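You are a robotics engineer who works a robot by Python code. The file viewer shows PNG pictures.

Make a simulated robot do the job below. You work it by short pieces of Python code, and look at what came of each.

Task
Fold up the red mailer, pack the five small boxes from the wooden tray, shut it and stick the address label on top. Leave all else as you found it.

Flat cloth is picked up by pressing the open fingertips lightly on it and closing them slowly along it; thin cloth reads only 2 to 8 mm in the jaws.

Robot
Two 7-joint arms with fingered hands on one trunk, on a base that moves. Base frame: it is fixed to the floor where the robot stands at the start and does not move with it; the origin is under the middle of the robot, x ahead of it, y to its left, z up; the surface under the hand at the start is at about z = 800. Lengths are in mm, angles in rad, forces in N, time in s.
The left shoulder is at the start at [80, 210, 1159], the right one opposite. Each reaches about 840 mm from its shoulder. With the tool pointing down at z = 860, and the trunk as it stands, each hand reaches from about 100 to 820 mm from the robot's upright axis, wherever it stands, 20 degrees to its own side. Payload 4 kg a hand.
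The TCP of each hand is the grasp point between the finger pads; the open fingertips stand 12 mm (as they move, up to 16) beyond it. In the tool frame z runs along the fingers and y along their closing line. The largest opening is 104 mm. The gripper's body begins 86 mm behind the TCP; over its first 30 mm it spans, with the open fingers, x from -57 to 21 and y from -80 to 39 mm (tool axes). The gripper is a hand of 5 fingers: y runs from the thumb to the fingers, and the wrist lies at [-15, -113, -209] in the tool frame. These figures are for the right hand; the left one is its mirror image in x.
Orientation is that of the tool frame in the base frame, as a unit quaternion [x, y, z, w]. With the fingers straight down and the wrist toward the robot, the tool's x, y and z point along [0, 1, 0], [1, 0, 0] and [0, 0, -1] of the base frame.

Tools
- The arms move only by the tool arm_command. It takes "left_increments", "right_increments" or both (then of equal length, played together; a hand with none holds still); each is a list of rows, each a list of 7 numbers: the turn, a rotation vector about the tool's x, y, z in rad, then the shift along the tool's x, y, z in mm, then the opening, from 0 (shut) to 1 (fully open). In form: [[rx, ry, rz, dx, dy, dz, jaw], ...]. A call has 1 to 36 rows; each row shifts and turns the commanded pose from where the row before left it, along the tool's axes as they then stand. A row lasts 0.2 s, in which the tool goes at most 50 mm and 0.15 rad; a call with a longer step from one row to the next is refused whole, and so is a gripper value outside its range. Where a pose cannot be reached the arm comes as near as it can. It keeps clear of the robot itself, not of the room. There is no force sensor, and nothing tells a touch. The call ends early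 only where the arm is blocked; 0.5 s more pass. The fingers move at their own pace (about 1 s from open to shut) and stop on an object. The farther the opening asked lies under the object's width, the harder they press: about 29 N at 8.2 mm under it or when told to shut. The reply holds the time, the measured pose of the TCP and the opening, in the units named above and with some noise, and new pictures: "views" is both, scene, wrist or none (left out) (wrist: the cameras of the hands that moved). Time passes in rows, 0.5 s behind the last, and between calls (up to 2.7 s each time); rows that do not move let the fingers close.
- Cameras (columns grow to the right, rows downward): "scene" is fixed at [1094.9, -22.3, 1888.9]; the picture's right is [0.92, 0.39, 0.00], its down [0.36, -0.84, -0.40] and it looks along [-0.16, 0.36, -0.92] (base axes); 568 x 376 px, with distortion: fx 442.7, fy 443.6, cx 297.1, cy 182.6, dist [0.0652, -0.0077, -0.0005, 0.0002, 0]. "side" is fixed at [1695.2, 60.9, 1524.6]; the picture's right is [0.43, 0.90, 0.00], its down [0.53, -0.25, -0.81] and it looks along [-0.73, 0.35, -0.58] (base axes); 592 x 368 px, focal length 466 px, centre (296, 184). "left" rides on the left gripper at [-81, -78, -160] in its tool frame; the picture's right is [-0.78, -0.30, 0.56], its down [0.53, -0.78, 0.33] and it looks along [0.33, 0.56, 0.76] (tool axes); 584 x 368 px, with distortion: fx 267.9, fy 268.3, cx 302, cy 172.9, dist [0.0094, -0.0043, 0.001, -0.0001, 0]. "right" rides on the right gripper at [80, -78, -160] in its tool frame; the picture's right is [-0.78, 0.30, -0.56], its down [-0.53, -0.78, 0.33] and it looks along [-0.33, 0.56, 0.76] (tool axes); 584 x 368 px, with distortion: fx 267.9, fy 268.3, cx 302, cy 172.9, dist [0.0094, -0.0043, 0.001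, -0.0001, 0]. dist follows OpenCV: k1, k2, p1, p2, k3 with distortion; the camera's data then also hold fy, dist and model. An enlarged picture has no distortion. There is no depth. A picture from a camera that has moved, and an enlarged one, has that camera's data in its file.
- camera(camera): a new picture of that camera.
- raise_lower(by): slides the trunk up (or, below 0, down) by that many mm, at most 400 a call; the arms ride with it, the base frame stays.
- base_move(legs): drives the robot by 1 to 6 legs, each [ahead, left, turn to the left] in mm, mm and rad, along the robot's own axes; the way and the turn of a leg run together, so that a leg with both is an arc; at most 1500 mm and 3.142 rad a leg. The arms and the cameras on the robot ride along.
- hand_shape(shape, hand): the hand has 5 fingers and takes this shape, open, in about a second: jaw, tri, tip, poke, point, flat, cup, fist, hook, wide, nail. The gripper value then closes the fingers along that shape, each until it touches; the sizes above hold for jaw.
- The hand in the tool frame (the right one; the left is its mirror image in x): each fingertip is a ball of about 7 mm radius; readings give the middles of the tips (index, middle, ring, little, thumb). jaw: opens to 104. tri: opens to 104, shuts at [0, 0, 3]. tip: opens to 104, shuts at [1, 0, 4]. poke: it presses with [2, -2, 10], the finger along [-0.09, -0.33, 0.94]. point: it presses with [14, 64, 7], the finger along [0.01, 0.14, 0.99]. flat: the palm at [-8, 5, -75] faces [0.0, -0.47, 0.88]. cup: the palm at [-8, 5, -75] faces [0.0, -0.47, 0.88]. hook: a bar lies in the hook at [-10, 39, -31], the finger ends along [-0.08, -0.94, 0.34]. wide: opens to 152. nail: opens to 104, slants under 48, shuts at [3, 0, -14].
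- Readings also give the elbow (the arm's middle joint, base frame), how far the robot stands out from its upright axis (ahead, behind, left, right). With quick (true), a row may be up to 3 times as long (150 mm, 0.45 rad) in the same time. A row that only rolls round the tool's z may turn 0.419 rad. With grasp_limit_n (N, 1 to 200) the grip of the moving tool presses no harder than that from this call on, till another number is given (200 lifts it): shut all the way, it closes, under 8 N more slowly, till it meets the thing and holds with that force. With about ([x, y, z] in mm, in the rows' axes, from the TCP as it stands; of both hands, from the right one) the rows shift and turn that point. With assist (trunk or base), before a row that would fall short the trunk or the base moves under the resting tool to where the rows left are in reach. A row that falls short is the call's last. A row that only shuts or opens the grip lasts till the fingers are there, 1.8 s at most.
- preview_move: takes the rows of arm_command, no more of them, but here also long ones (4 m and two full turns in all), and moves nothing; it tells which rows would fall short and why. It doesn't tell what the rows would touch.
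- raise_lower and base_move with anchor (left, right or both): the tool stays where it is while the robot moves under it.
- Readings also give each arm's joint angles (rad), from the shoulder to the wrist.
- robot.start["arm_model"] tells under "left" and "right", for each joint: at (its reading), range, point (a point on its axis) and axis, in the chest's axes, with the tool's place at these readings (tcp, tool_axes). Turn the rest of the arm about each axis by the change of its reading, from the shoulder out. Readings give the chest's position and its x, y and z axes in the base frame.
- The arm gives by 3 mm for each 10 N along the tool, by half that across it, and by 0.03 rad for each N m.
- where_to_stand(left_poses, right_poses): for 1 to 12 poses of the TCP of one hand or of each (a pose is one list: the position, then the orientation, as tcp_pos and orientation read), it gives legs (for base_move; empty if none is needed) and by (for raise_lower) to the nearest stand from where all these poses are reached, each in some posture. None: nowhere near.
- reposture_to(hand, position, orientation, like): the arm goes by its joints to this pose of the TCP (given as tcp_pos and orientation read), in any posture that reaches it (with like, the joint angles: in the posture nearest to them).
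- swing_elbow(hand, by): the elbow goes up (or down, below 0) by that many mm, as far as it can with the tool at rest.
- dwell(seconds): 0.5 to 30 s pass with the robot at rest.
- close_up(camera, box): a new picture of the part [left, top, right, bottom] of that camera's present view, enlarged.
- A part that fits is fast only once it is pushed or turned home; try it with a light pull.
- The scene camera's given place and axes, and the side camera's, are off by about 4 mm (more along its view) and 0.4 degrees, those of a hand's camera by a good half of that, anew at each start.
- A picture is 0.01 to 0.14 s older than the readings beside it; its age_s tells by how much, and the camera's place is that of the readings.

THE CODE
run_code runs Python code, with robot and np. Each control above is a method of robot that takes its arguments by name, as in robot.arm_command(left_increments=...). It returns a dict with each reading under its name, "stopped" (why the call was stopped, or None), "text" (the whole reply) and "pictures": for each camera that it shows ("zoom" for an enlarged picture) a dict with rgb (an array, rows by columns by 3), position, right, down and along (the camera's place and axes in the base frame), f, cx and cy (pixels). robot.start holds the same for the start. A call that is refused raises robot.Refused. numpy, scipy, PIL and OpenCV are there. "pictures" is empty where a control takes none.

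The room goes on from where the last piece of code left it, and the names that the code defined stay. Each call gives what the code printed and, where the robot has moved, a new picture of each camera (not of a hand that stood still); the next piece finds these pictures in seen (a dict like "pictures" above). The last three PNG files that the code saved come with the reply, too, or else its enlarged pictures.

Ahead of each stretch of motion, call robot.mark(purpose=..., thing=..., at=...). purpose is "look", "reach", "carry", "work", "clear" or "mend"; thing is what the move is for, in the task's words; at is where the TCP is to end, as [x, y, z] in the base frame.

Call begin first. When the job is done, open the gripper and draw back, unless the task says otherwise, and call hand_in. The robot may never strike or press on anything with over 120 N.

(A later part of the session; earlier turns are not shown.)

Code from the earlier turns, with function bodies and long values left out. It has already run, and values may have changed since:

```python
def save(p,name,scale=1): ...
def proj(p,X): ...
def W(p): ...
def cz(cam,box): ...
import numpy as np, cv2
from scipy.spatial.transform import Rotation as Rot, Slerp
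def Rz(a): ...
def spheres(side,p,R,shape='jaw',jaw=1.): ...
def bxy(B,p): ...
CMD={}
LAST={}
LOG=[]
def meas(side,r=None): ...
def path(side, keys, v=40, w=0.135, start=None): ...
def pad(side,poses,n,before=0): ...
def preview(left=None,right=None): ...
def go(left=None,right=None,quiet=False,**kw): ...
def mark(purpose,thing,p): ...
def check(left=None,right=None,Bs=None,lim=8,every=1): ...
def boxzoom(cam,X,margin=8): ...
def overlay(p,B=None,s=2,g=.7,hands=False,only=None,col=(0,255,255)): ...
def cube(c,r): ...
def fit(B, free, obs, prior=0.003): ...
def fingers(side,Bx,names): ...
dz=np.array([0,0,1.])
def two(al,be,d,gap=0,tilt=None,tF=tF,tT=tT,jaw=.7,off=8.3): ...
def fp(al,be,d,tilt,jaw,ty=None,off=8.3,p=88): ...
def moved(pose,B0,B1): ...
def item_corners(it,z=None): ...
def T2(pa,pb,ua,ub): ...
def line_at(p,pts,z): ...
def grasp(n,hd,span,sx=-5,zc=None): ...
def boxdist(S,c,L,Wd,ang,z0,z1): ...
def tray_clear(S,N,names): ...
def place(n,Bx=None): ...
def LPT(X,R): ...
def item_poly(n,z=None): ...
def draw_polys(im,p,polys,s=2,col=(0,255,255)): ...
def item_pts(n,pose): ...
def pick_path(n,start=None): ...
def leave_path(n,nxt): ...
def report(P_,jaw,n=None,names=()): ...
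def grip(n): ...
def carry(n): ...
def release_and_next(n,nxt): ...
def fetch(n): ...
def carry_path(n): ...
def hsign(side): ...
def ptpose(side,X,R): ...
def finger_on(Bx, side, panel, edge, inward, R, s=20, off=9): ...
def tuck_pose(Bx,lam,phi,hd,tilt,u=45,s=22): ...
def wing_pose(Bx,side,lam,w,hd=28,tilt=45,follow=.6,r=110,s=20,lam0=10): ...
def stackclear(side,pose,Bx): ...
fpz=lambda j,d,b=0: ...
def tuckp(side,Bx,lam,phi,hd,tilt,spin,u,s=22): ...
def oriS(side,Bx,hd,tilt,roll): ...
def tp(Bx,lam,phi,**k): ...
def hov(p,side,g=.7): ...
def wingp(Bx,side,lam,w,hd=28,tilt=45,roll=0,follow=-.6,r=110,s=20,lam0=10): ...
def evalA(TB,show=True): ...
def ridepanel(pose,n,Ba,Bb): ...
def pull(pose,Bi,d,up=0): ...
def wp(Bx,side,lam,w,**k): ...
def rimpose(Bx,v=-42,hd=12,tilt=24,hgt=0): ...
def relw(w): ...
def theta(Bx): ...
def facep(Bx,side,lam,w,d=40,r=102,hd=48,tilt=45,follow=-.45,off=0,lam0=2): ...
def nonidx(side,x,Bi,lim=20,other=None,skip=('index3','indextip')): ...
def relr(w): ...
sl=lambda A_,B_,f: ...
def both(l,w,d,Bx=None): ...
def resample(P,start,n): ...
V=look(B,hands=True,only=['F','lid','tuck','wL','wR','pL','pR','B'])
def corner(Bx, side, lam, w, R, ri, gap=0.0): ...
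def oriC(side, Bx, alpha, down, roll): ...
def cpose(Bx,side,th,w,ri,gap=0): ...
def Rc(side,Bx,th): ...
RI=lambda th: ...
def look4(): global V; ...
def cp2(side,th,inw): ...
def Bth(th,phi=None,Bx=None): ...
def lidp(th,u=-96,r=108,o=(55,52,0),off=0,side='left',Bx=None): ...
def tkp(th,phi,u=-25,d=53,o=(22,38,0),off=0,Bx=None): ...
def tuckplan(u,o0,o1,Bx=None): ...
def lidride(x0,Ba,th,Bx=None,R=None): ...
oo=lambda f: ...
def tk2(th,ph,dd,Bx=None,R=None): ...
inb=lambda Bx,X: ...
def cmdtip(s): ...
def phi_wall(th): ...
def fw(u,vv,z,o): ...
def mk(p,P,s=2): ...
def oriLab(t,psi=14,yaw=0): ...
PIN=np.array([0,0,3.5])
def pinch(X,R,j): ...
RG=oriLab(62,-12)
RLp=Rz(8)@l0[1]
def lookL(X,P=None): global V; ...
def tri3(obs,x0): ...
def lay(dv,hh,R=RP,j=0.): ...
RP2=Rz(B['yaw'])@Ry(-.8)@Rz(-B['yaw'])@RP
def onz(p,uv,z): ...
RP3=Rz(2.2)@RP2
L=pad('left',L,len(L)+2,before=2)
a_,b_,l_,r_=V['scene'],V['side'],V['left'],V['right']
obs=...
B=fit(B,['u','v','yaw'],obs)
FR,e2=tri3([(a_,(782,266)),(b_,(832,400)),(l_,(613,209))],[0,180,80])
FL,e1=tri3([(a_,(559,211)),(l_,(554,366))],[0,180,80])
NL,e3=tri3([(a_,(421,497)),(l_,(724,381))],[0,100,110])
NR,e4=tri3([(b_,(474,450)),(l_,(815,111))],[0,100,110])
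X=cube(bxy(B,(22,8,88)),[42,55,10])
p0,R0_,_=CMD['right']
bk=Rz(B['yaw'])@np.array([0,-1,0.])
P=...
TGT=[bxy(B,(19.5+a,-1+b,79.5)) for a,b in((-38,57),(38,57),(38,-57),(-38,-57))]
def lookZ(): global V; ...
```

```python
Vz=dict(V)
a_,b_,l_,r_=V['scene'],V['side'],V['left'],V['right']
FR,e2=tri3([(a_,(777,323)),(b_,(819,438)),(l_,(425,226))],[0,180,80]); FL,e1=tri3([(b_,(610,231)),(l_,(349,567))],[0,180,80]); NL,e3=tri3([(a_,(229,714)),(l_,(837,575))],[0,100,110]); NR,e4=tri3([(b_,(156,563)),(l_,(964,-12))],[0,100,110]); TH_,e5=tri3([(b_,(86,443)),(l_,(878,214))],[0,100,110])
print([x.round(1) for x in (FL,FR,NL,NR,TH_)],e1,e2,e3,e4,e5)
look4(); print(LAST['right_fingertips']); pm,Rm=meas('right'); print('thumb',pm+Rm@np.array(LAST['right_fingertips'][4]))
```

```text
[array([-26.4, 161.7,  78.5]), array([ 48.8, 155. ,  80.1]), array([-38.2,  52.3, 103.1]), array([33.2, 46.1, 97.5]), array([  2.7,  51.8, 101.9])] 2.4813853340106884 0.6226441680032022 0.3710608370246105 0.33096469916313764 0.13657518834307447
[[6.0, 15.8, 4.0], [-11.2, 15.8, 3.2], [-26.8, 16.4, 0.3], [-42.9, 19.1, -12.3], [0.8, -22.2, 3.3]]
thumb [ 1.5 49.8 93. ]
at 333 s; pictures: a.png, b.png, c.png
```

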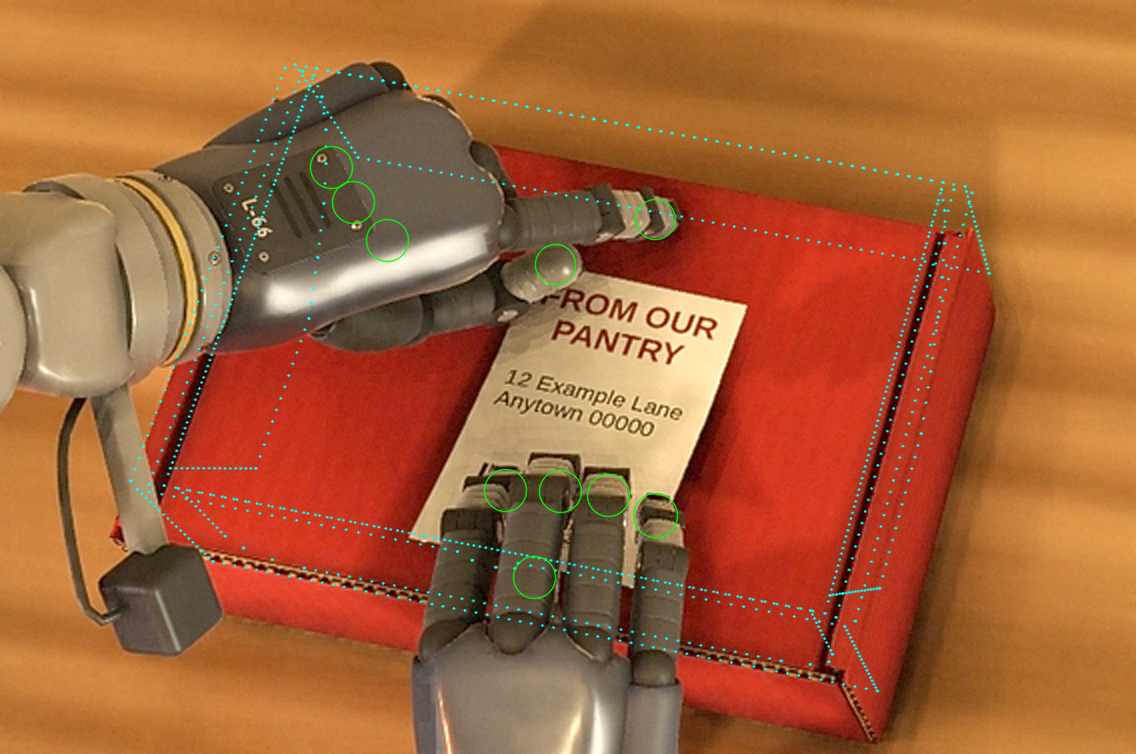

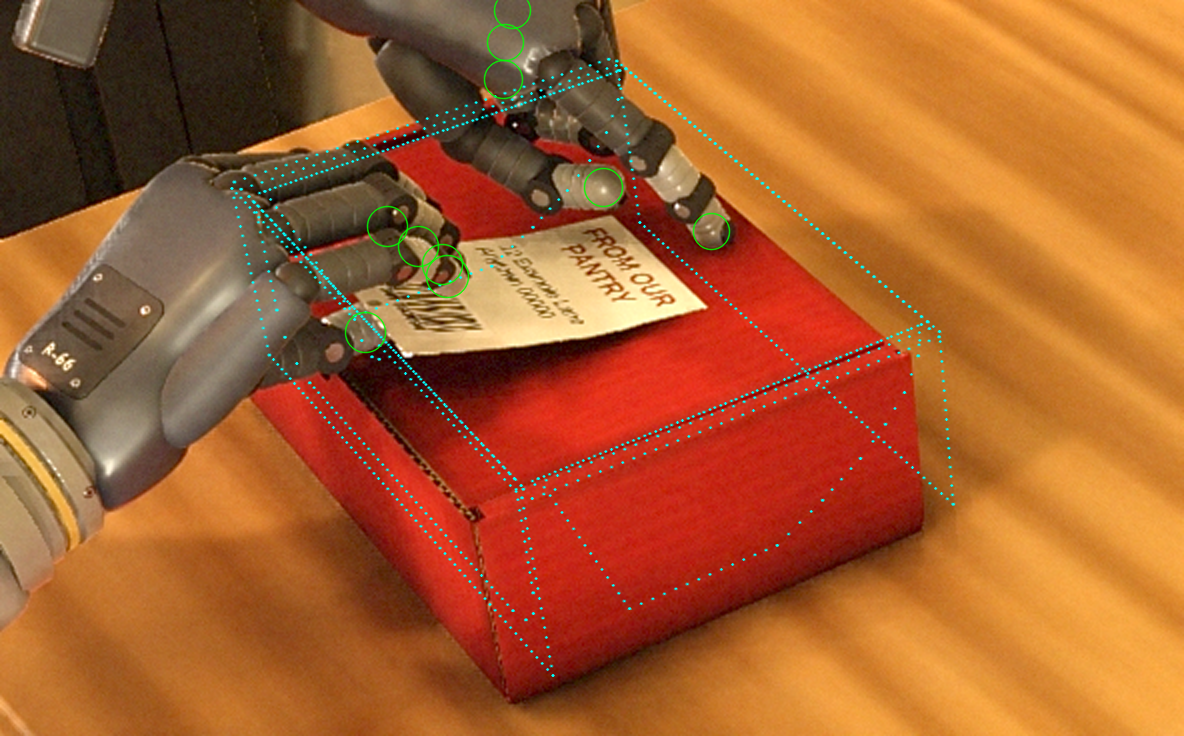

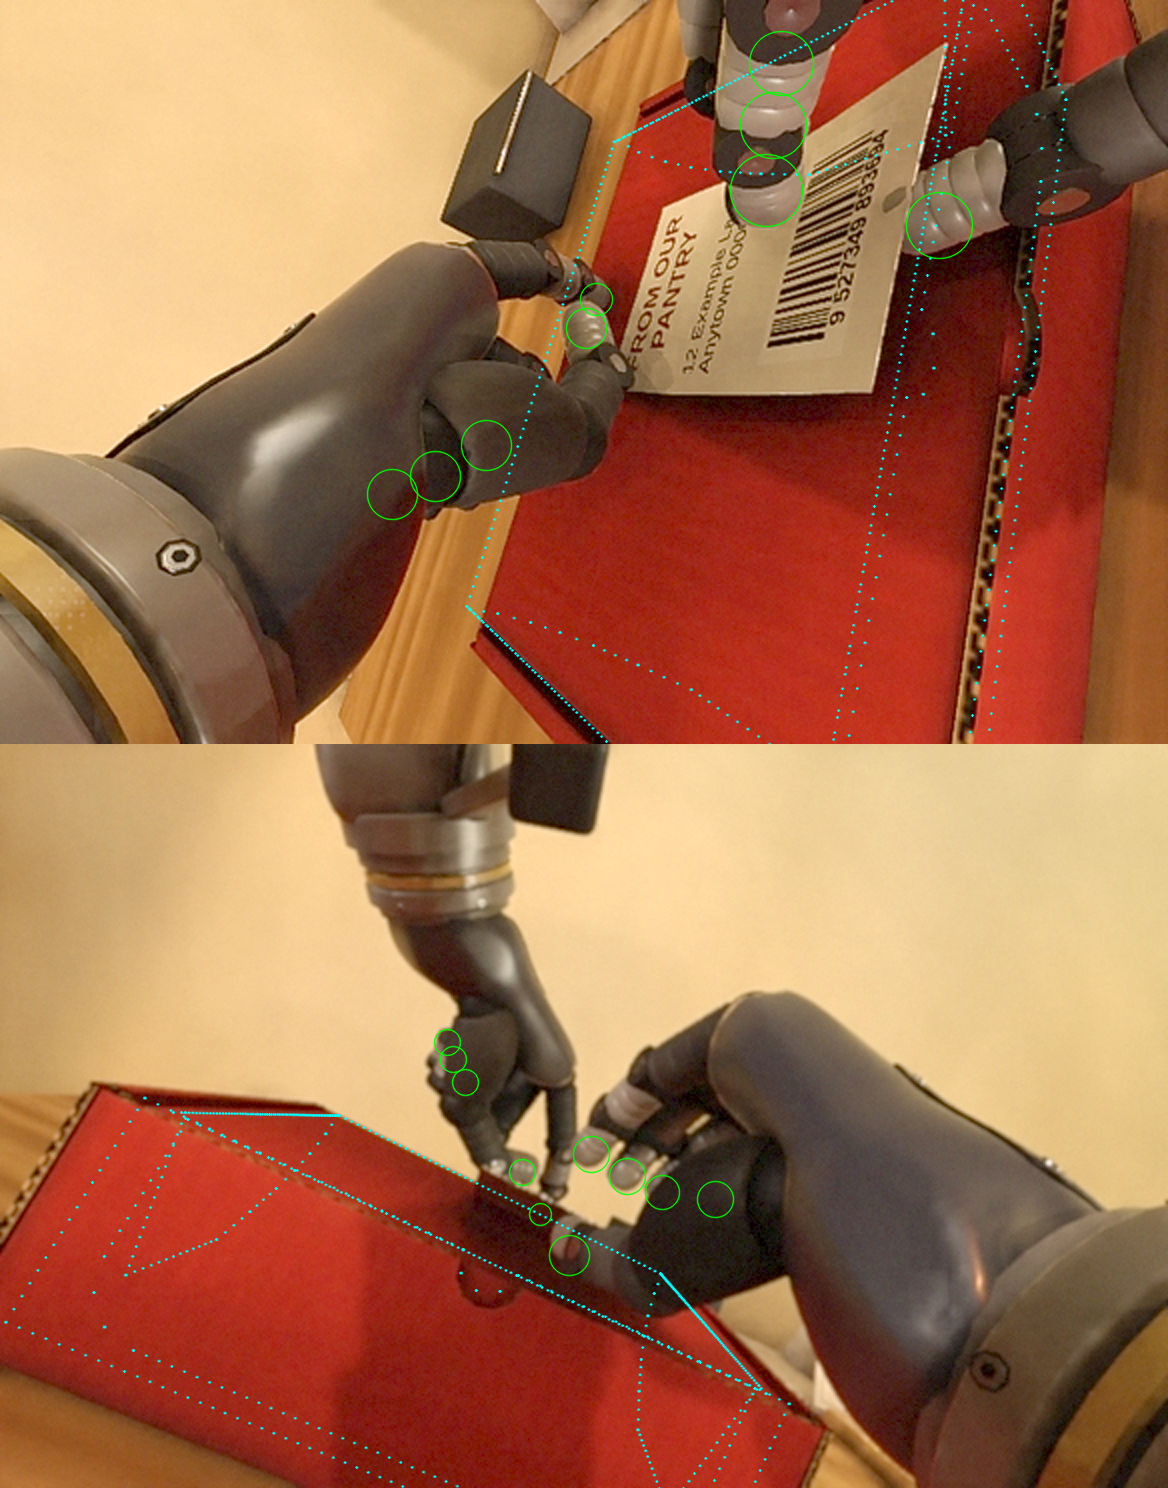

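```python
a_,b_,l_,r_=V['scene'],V['side'],V['left'],V['right']
obs=[(a_,'sR',(202.5,83,-1.5),(971,227)),(a_,'sL',(-202.5,-83,-1.5),(110,537)),(a_,'sR',(202.5,-83,-1.5),(843,683)),(a_,'sR',(125.3,83,-1.5),(995,315)),(a_,'sR',(125.3,-83,-1.5),(877,745)),
(b_,'sR',(202.5,-83,-1.5),(481,521)),(b_,'sR',(202.5,83,-1.5),(912,352)),(b_,'sR',(125.3,83,-1.5),(924,528)),(b_,'sR',(125.3,-83,-1.5),(514,703)),(l_,'sL',(-202.5,83,-1.5),(470,646)),(r_,'sL',(-202.5,-83,-1.5),(93,1083-744))]
B=fit(B,['u','v','yaw'],obs); B0=dict(B)
for n_,X in(('FL',FL),('FR',FR),('NL',NL),('NR',NR),('patch',TH_)): print(n_,inb(B,X))
print('thumb',inb(B,pm+Rm@np.array(LAST['right_fingertips'][4])))
pl,Rl_=meas('left'); print('left tip',inb(B,pl+Rl_@np.array(LAST['left_fingertips'][0])),'cmd',inb(B,cmdtip('left')))
X=cube(bxy(B,(25,20,82)),[45,40,5]); save(overlay(boxzoom('side',X,2),None,g=.7),'a.png'); save(overlay(cz('right',[225,195,315,255]),None,g=.45),'b.png'); save(overlay(cz('left',[290,90,470,215]),None,g=.55),'c.png')
```

```text
{'u': -13.0, 'v': 124.2, 'yaw': -5.4} res mm [0.1 1.  0.8 0.9 0.6 1.8 0.3 1.1 1.4 0.2 1.4]
FL [-16.9  36.1  78.5]
FR [58.6 36.5 80.1]
NL [-18.3 -74.  103.1]
NR [ 53.4 -73.3  97.5]
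patch [ 22.5 -70.5 101.9]
thumb [ 21.4 -72.7  93. ]
left tip [20.2 62.1 83.1] cmd [19.6 64.5 82.3]
at 333 s; pictures: a.png, b.png, c.png
```

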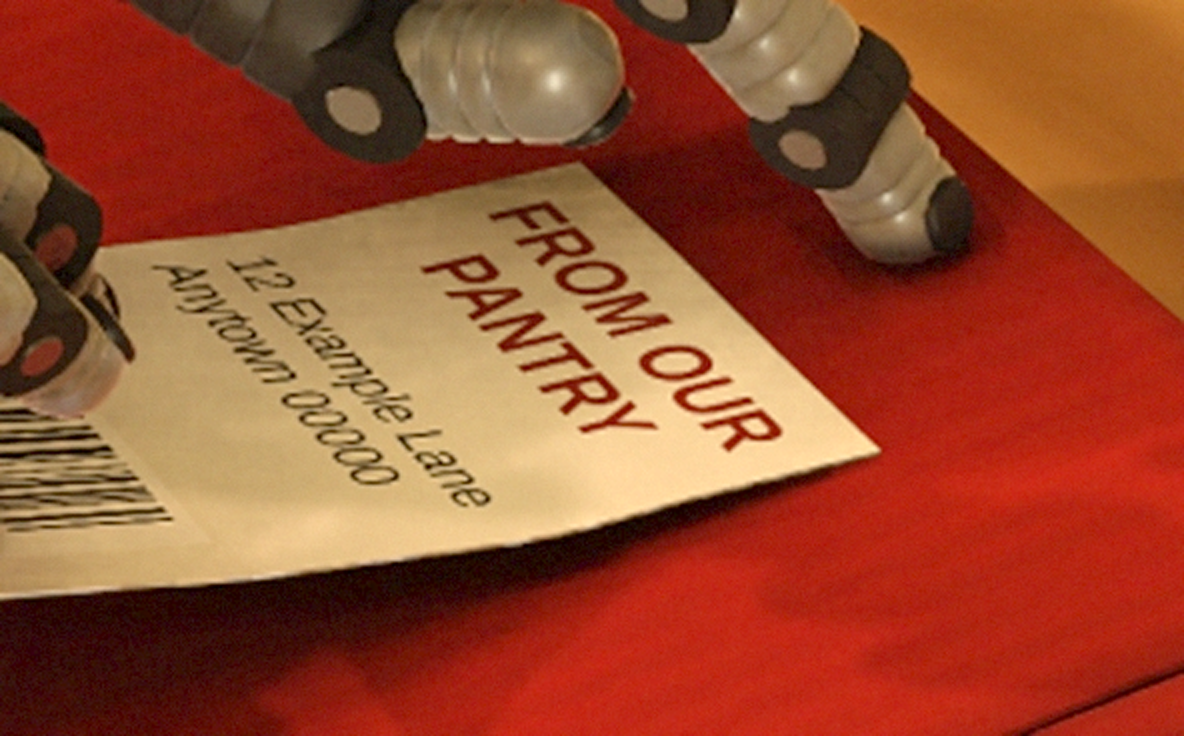

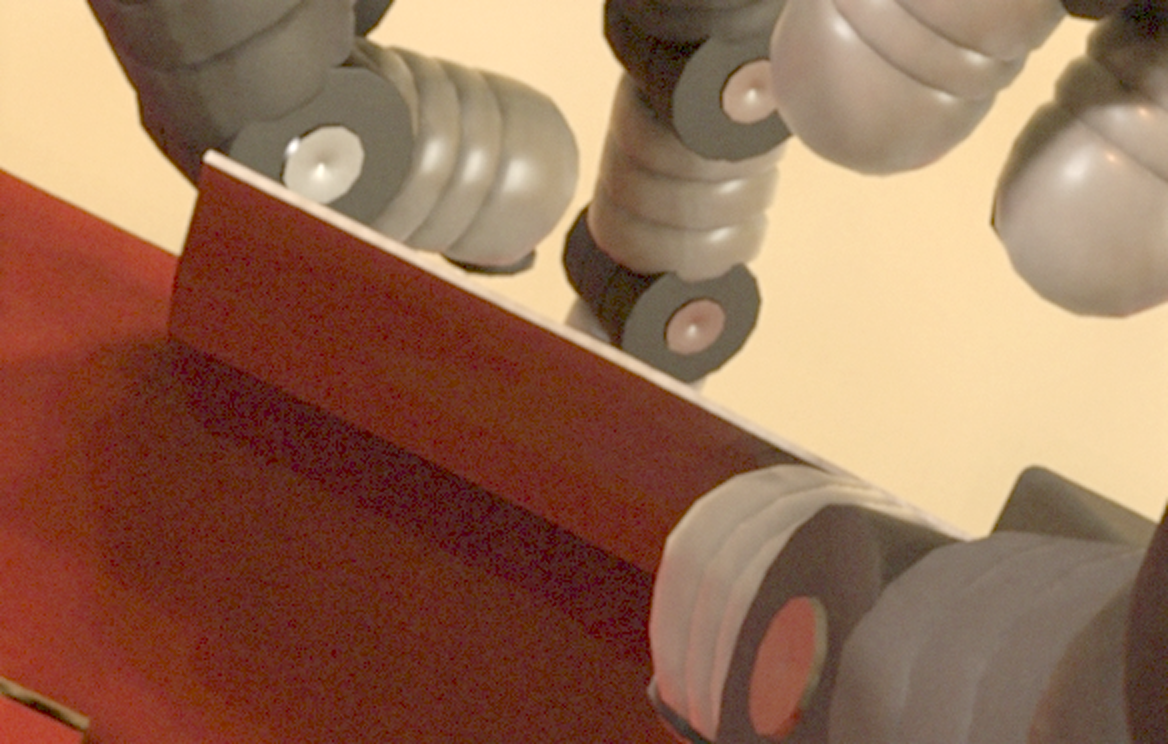

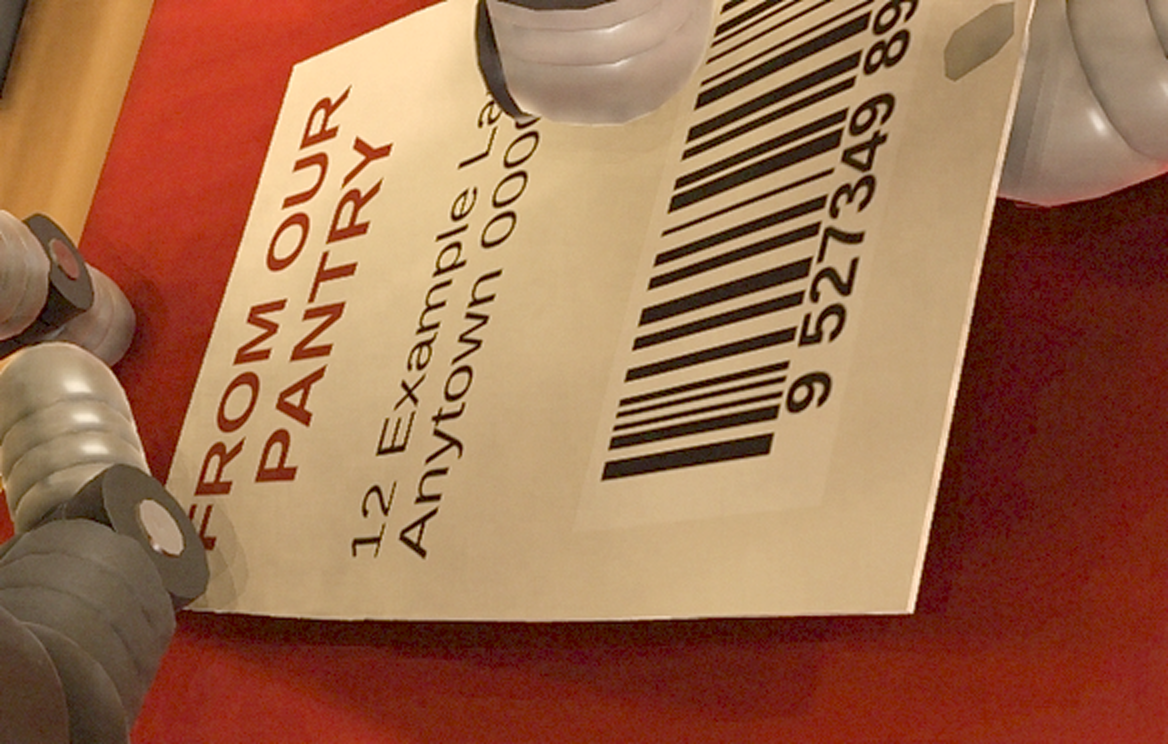

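```python
TGT=[bxy(B,(19.5+a,-1+b,79.5)) for a,b in((-38,57),(38,57),(38,-57),(-38,-57))]
print('cmd pin',inb(B,CMD['right'][0]+CMD['right'][1]@PIN),'meas',inb(B,pm+Rm@PIN))
L=path('left',[LPT(bxy(B,(14,63,97)),RLp)+(12,),LPT(bxy(B,(-46,62,97)),RLp)+(26,),LPT(bxy(B,(-52,62,81.5)),RLp)+(9,)])
p0,R0_,_=CMD['right']; RQ=Rz(B['yaw']+1.2)@RG
print('rot diff',np.degrees(Rot.from_matrix(RQ@R0_.T).as_rotvec()))
pc=(p0-dz*2,R0_,0.)
def pb(u,v,z,R=None,j=0.): return pinch(bxy(B,(u,v,z)),RQ if R is None else R,j)
P0=[(p0-dz*1,R0_,.08),pc]; P0=pad('right',P0,len(L))
P1=path('right',[pb(19.5,-50,132)+(14,),pb(19.5,-30,157)+(14,),pb(19.5,-20,171)+(8,)],start=pc)
P=P0+P1; L=pad('left',L,len(P))
check(L,P,B,10); preview(L,P)
```

```text
cmd pin [ 19.9 -61.  110.5] meas [ 21.3 -62.  112.5]
rot diff [ 0.1  0.8 -2.2]
0 left [-51.6 160.6  86.4] {'lid': (8.1, 'indextip')}
4 left [-118.4  165.6   83.3] {'lid': (5.1, 'indextip')}
5 left [-120.1  165.7   72.9] {'lid': (-5.3, 'indextip')}
6 left [-120.1  165.7   72.9] {'lid': (-5.3, 'indextip')}
7 left [-120.1  165.7   72.9] {'lid': (-5.3, 'indextip')}
8 left [-120.1  165.7   72.9] {'lid': (-5.3, 'indextip')}
9 left [-120.1  165.7   72.9] {'lid': (-5.3, 'indextip')}
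10 left [-120.1  165.7   72.9] {'lid': (-5.3, 'indextip')}
11 left [-120.1  165.7   72.9] {'lid': (-5.3, 'indextip')}
12 left [-120.1  165.7   72.9] {'lid': (-5.3, 'indextip')}
13 rows: every row is in reach
at 333 s; pictures: scene, side
```

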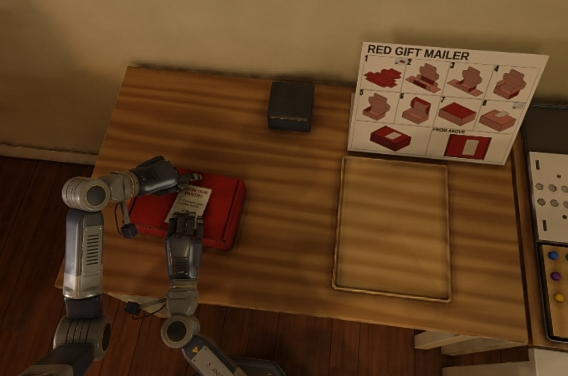

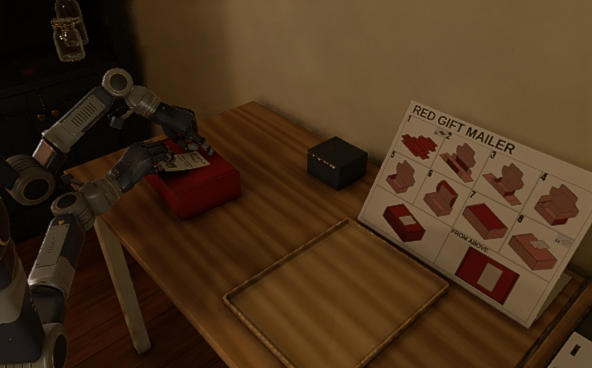

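```python
RQ=R0_
mark('mend','address label: pinch it again',pc[0]); go(L[:6],P0[:6],grasp_limit_n=10); print(LAST['right_fingertips']); lookZ()
```

```text
left at [-119.3  165.    75.2] off [ 0.8 -0.8  2.3] rot 0.016 w 0.0 q [0.43, 0.69, -0.18, 1.33, 0.8, -1.46, -1.14] elbow [-165.2 -203.7  113.8]
right at [  1.6  57.6 111.6] off [-0.1 -0.9  1.5] rot 0.003 w 10.2 q [-1.18, 0.19, 0.25, 1.48, -1.76, -0.8, 1.69] elbow [ 291.3 -349.5   61.4]
clock 334.5 stand [ 114.2 -438.6   90.1   -1.4]
[[5.9, 9.0, 1.4], [-11.2, 9.6, 3.0], [-26.3, 8.5, -0.3], [-42.5, 10.4, -11.5], [1.4, -3.0, 0.3]]
at 334 s; pictures: scene, right, left, side, a.png, b.png, c.png
```

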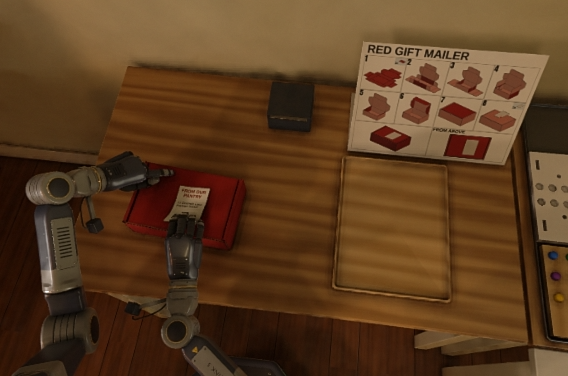

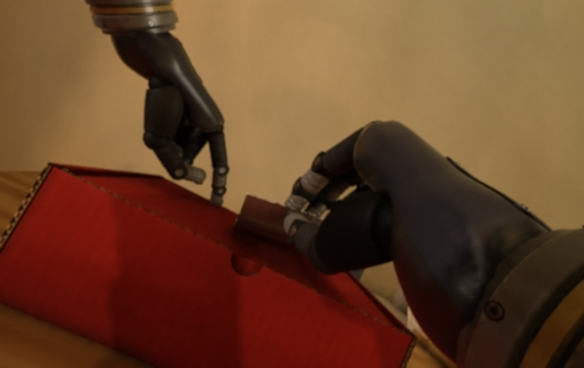

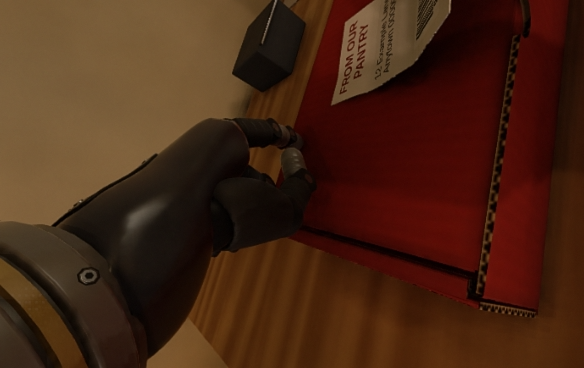

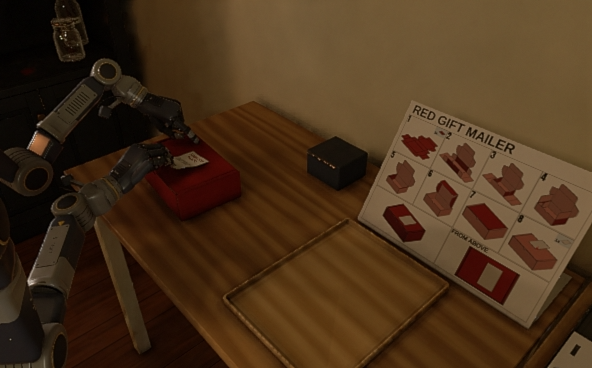

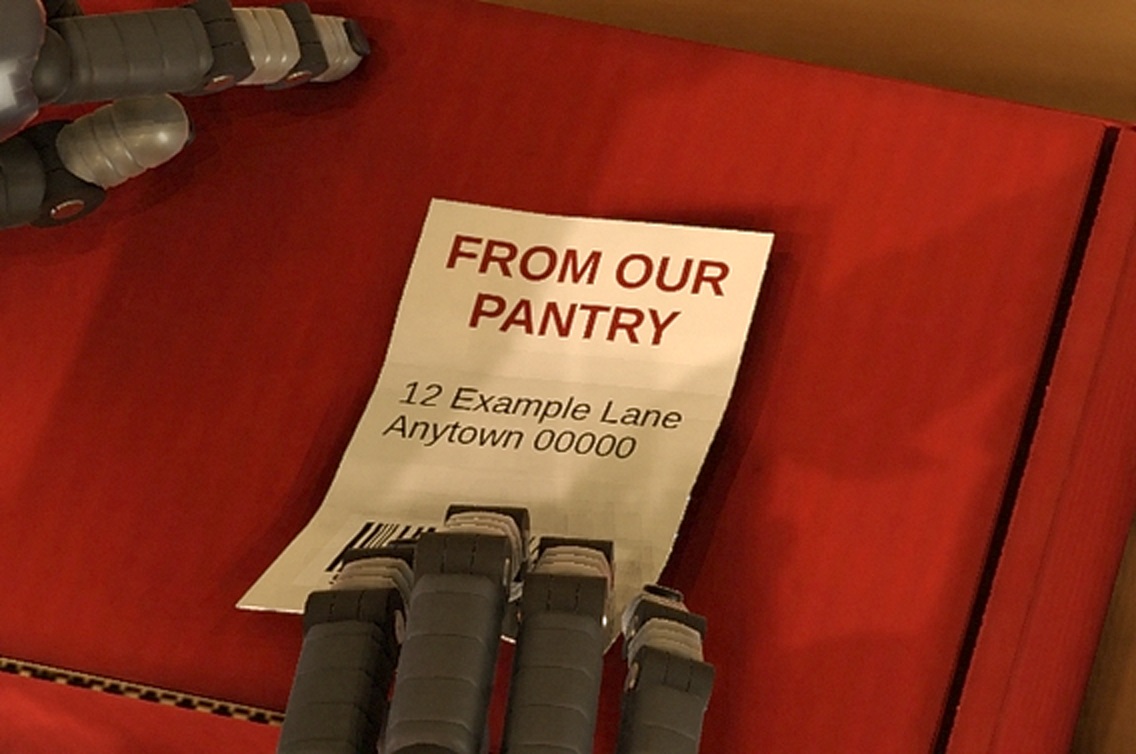

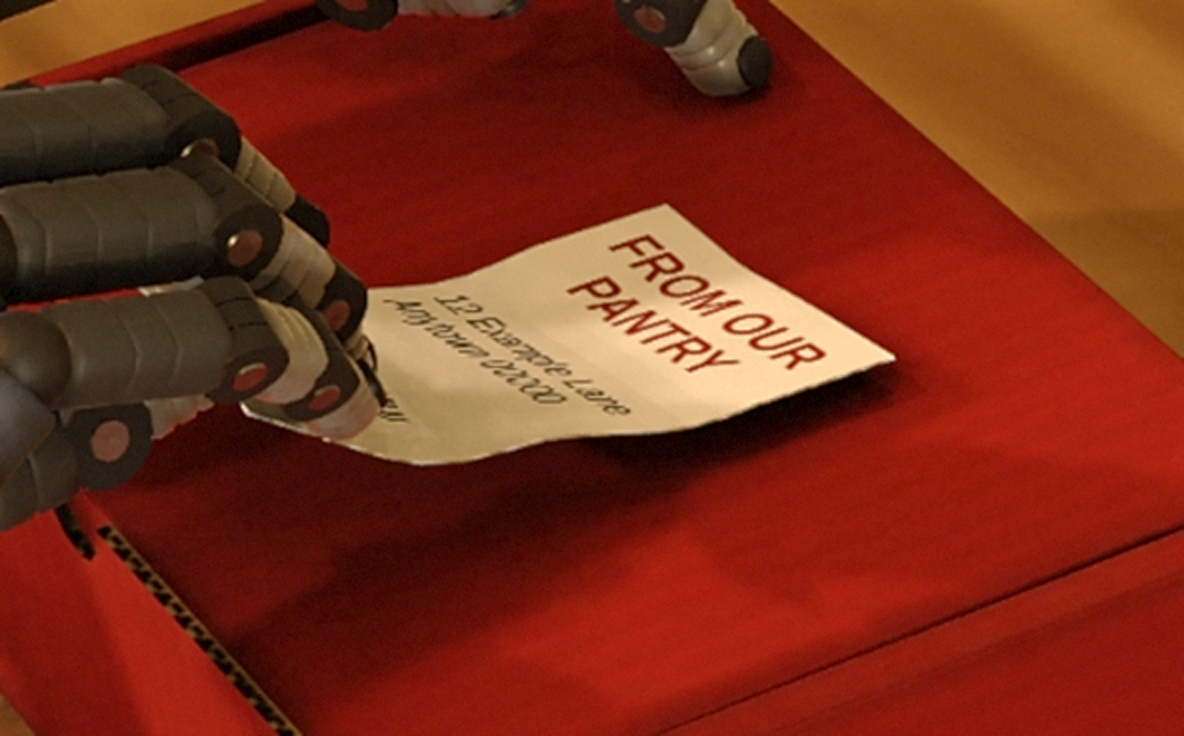

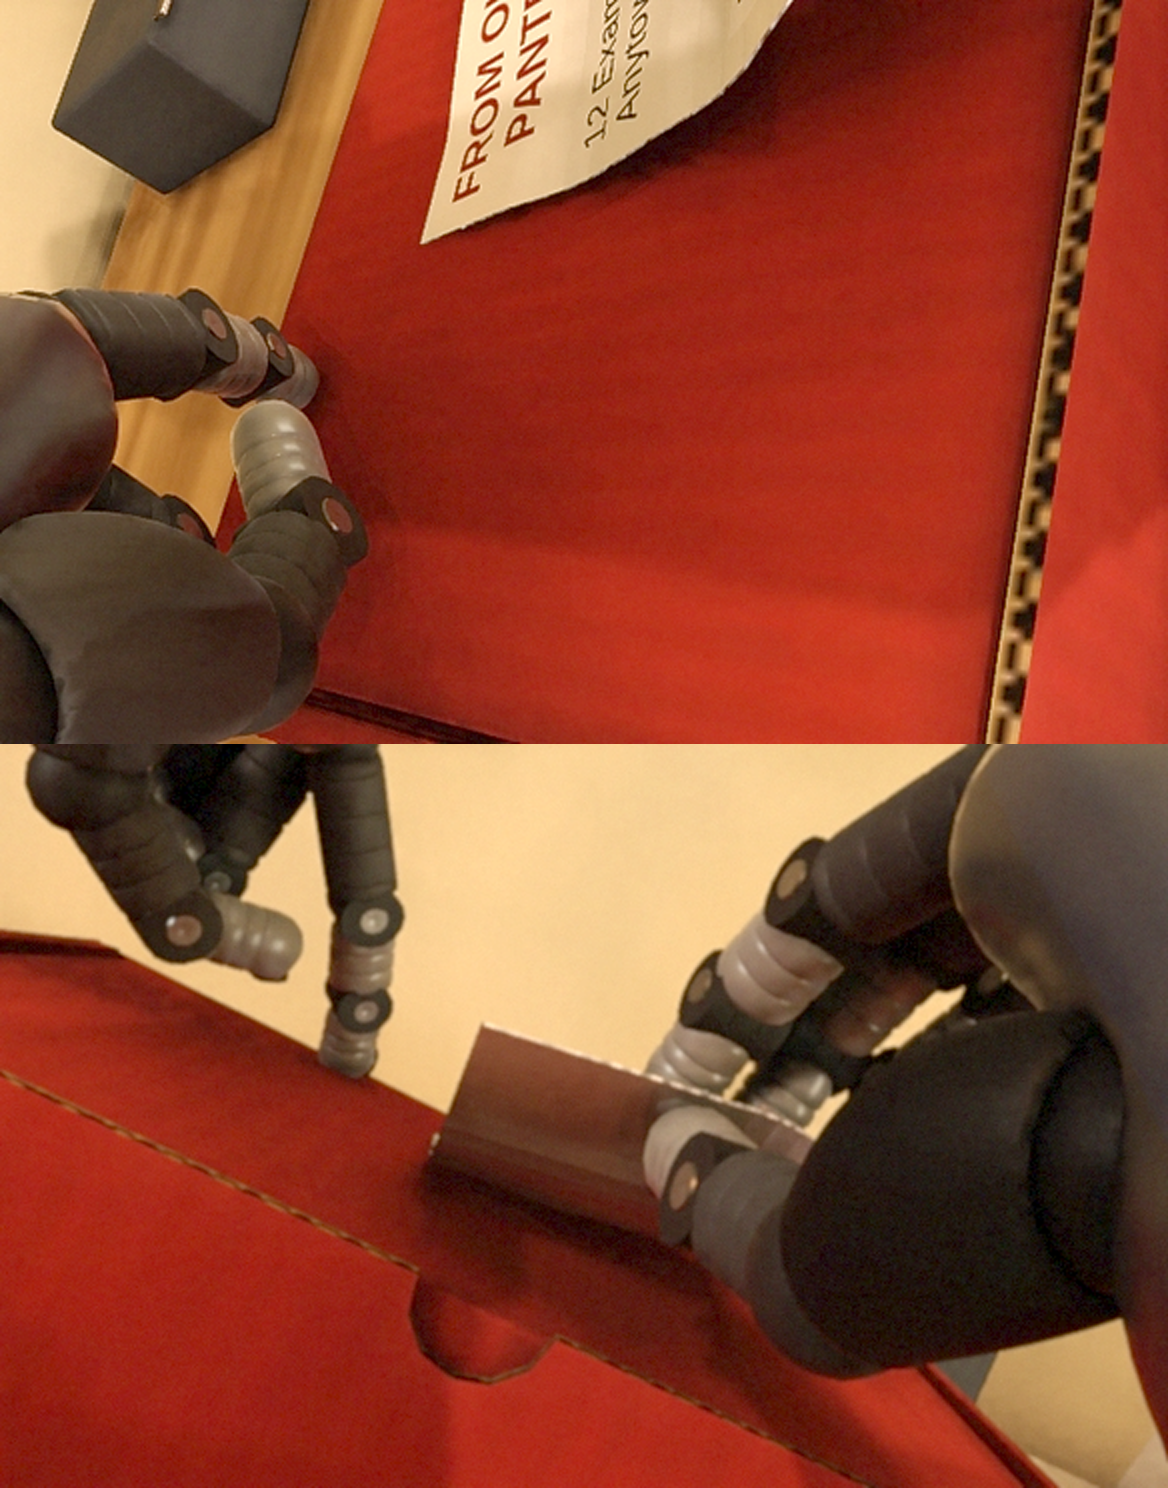

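```python
P1=path('right',[pb(19.5,-50,132)+(14,),pb(19.5,-30,158)+(14,),pb(19.3,-19,176)+(7,)])
mark('mend','address label: lift it off to lay it anew',P1[-1][0]); go(None,P1); print(LAST['right_fingertips'])
lookL(cube(bxy(B,(15,0,125)),[100,90,60]),TGT)
```

```text
left at [-118.4  165.4   75.2] off [ 1.7 -0.3  2.3] rot 0.024 w 0.0 q [0.43, 0.69, -0.18, 1.33, 0.81, -1.46, -1.14] elbow [-167.4 -202.3  112.8]
right at [  5.4  99.3 178.9] off [ 0.4 -1.1  1.3] rot 0.002 w 5.1 q [-1.16, 0.33, 0.36, 1.56, -1.57, -0.64, 1.38] elbow [ 252.3 -336.4   66.9]
clock 336.6 stand [ 114.2 -438.6   90.1   -1. ]
[[5.2, 7.8, 3.0], [-10.8, 9.9, 3.9], [-26.9, 5.5, -0.6], [-42.1, 6.6, -12.0], [1.0, -3.1, 1.5]]
at 337 s; pictures: scene, right, side, a.png, b.png, c.png
```

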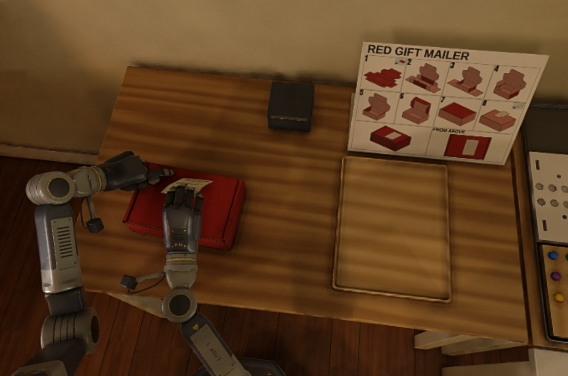

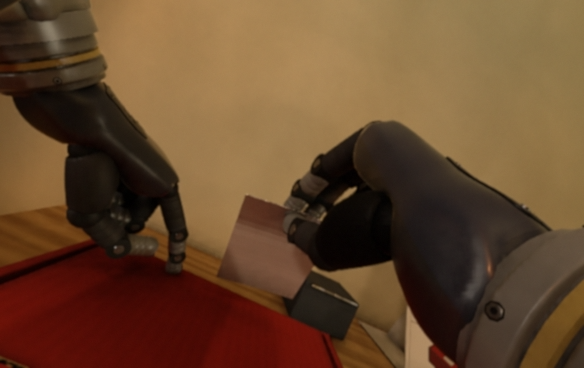

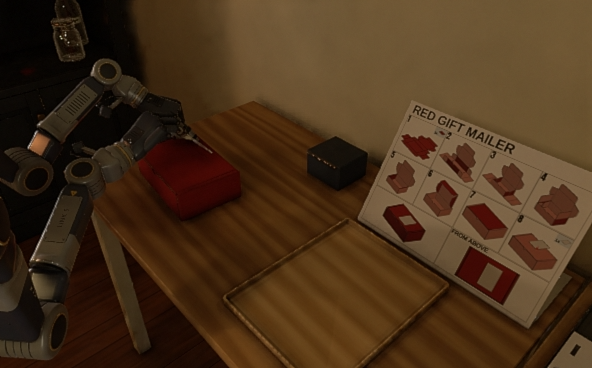

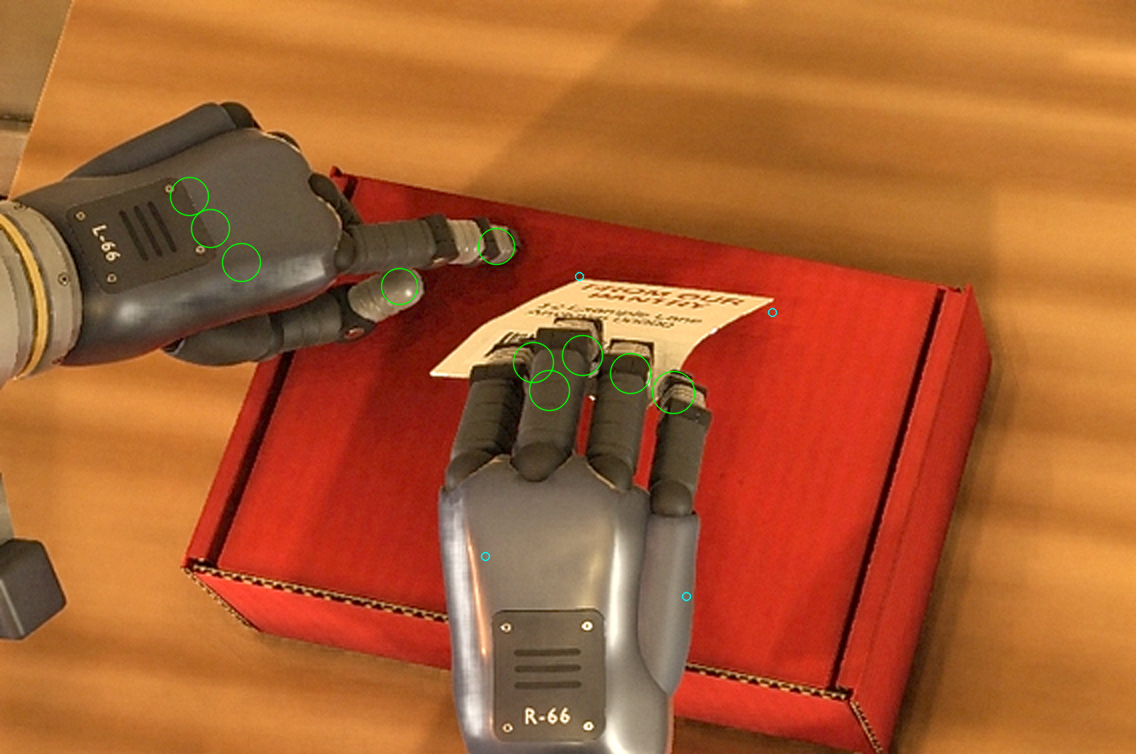

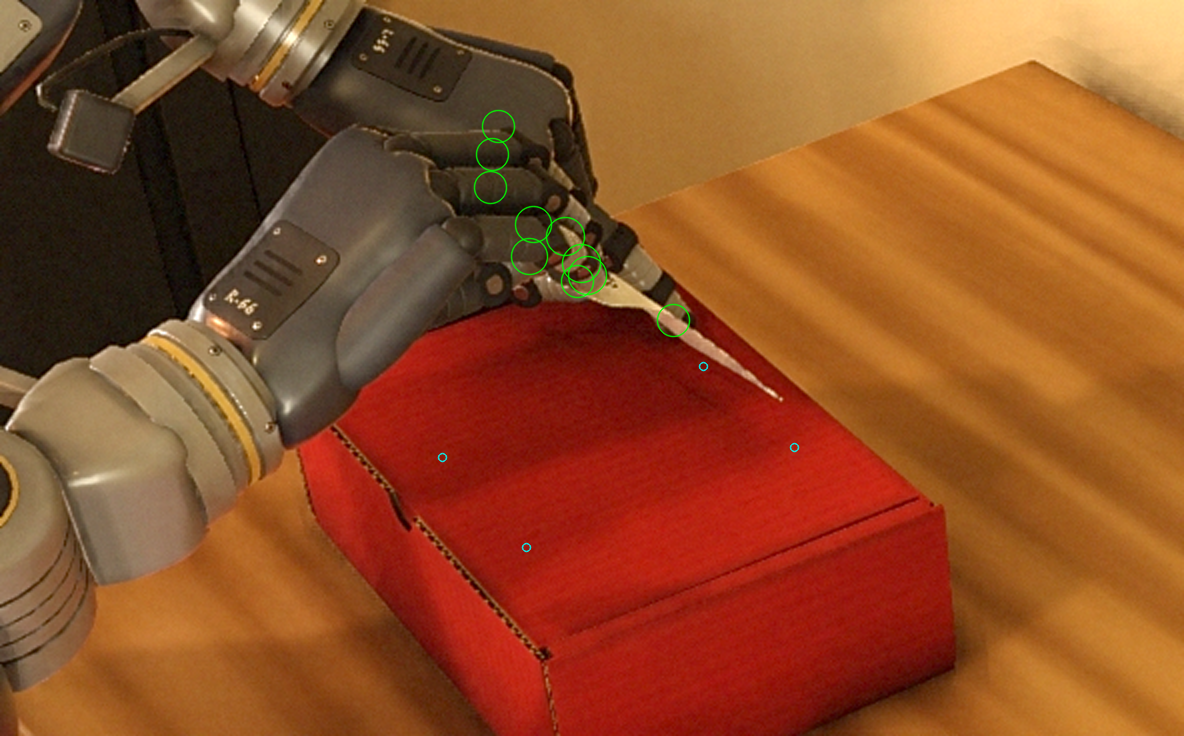

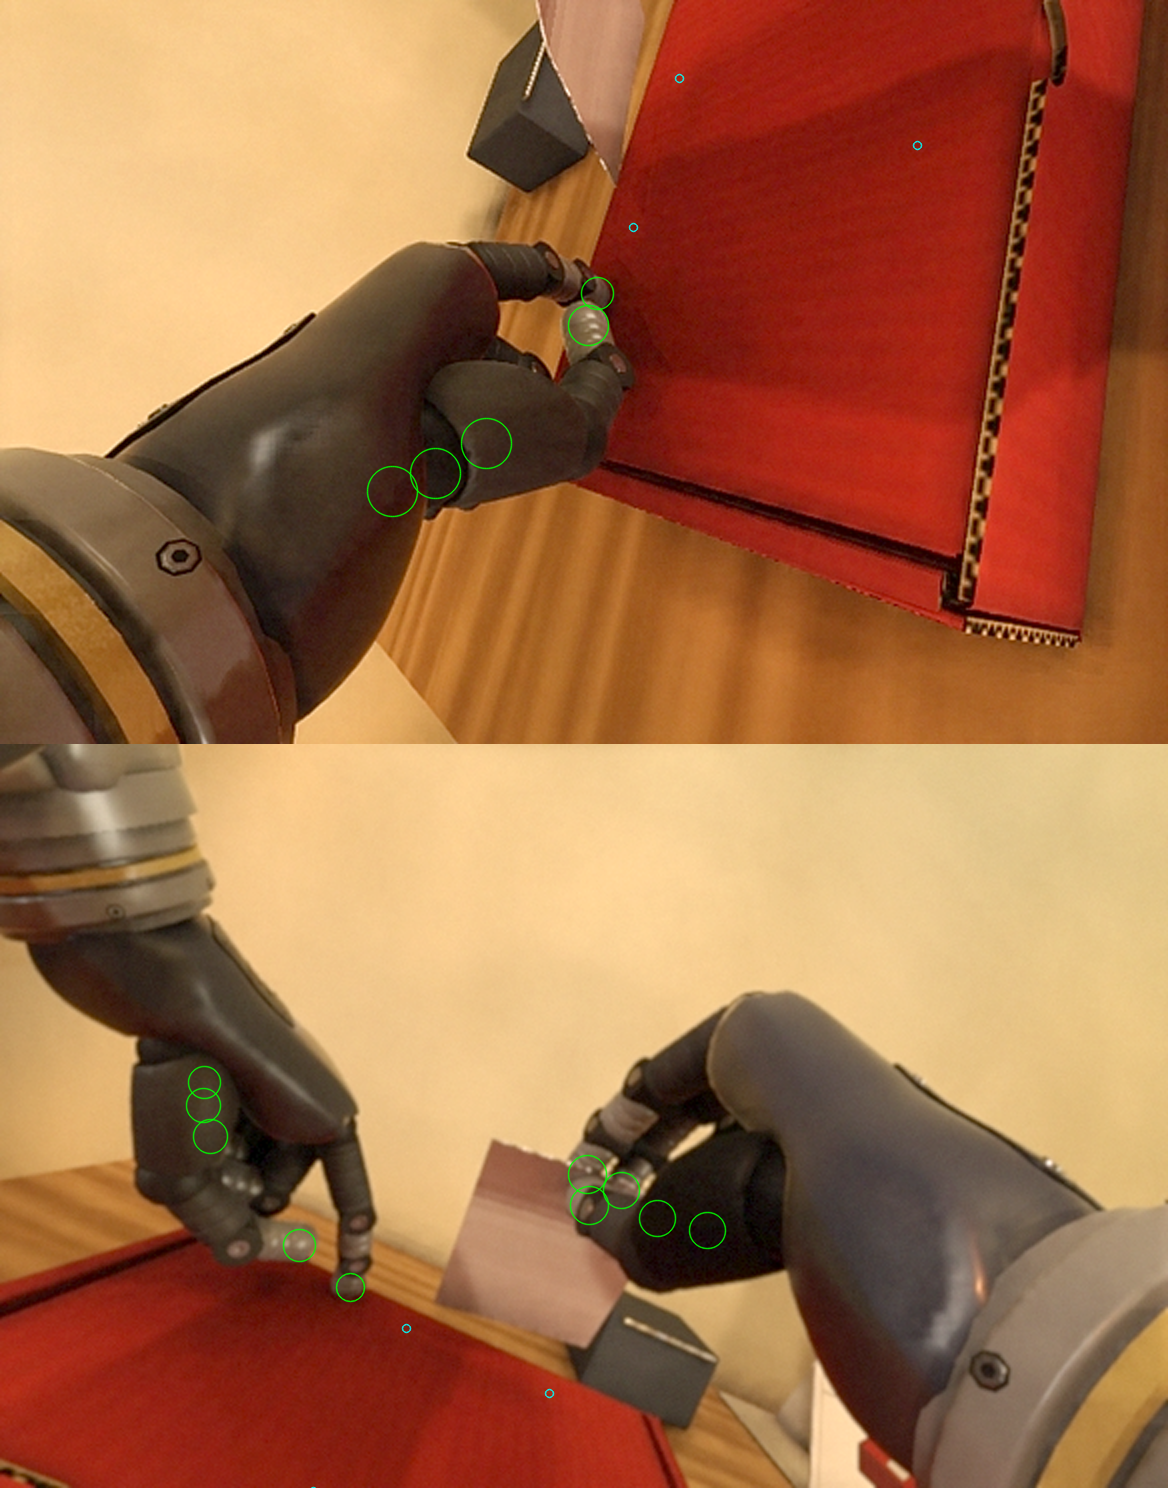

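```python
a_,b_,l_,r_=V['scene'],V['side'],V['left'],V['right']
FL,e1=tri3([(a_,(578,279)),(l_,(616,187)),(r_,(436,1299-744))],[0,180,130]); FR,e2=tri3([(a_,(774,298)),(b_,(782,401)),(l_,(645,20)),(r_,(594,1349-744))],[0,180,130]); NL,e3=tri3([(a_,(429,375)),(r_,(494,1140-744))],[0,100,190])
pm,Rm=meas('right'); pin=pm+Rm@PIN
for n_,X,e in(('FL',FL,e1),('FR',FR,e2),('NL',NL,e3),('pin',pin,0)): print(n_,inb(B,X),round(e,1))
print('width',np.linalg.norm(FR-FL),'chord',np.linalg.norm(FL-NL),'cmd pin',inb(B,CMD['right'][0]+CMD['right'][1]@PIN))
print('thumb',inb(B,pm+Rm@np.array(LAST['right_fingertips'][4])))
print('box corners',inb(B,onz(a_,(967,285),80)),inb(B,onz(a_,(181,567),80)),inb(B,onz(a_,(852,701),80)),inb(B,onz(a_,(334,166),80)))
e_w=(FR-FL)/np.linalg.norm(FR-FL); e_l=(FL-NL); e_l-=e_w*(e_l@e_w); e_l/=np.linalg.norm(e_l); print(Rz(-B['yaw'])@e_w*57.3,Rz(-B['yaw'])@e_l*57.3)
```

```text
FL [-12.3  47.5  99.4] 1.1
FR [ 64.6  50.7 107.9] 1.9
NL [-20.5 -28.1 181.1] 0.5
pin [ 19.8 -20.1 177.3] 0
width 77.43985522419392 chord 111.63141732550477 cmd pin [ 19.3 -19.  176. ]
thumb [ 19.4 -23.5 175.6]
box corners [126.4  81.5  80. ] [-125.2  -83.9   80. ] [126.5 -83.9  80. ] [-124.8   81.7   80. ]
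[56.9  2.4  6.3] [  3.   38.8 -42.1]
at 337 s; pictures: none, as the robot has not moved
```

```python
X=cube(pm+Rm@[0,-25,-40],[25,62,32]); zs=boxzoom('side',X,2)
im=overlay(zs,None,g=.6)
S,N=spheres('right',pm,Rm,'jaw',0)
for s_,n_ in zip(S,N):
    if n_.startswith('thumb'):
        Xw=W(s_[:3]); q=(proj(zs,Xw)[0]+.5)*2-.5; zz=(Xw-zs['position'])@zs['along']; cv2.circle(im,(int(q[0]),int(q[1])),int(s_[3]*zs['f']*2/zz),(0,255,0),1,cv2.LINE_AA)
save(im,'a.png')
zr=cz('right',[250,160,400,290]); im=overlay(zr,None,g=.5)
for s_,n_ in zip(S,N):
    if n_.startswith('thumb'):
        Xw=W(s_[:3]); q=(proj(zr,Xw)[0]+.5)*2-.5; zz=(Xw-zr['position'])@zr['along']; cv2.circle(im,(int(q[0]),int(q[1])),int(s_[3]*zr['f']*2/zz),(0,255,0),1,cv2.LINE_AA)
save(im,'b.png')
save(overlay(Vz['left'],None,g=.5),'c.png')
print(LOG[-3][:1500])
```

```text
clock: 332.0
left_tcp_pos: [639.3, 260.5, 874.9]
left_orientation: [0.319, 0.937, 0.123, -0.074]
left_width: 0.0
left_shape: point
left_fingertips: [[-14.2, 63.0, 0.3], [9.4, -7.2, -57.2], [24.4, -9.9, -62.7], [37.0, -9.8, -67.1], [-17.8, 31.1, -26.7]]
left_joint angles: [0.307, 0.635, -0.239, 1.431, 0.728, -1.393, -0.981]
left_elbow: [653.8, -120.6, 902.2]
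right_tcp_pos: [716.7, 176.6, 914.1]
right_orientation: [-0.168, 0.838, 0.497, -0.15]
right_width: 22.5
right_shape: jaw
right_fingertips: [[6.0, 15.8, 4.0], [-11.2, 15.8, 3.2], [-26.8, 16.4, 0.3], [-42.9, 19.1, -12.3], [0.8, -22.2, 3.3]]
right_joint angles: [-1.187, 0.192, 0.248, 1.485, -1.749, -0.796, 1.676]
right_elbow: [1111.4, -128.3, 861.4]
right joints allow a turn about the tool's z of: [2.443, -0.524]
trunk travel left (down, up): [-533.0, 307.0]
robot x, y, heading: [968.1, -265.3, 1.87]
stands out: [642.0, 270.0, 324.0, 293.0]
chest position: [971.9, -265.4, 1157.5]
chest axes: [[-0.2919, 0.9564, -0.0013], [-0.9564, -0.2919, -0.0006], [-0.001, 0.0011, 1.0]]
at 337 s; pictures: a.png, b.png, c.png
```

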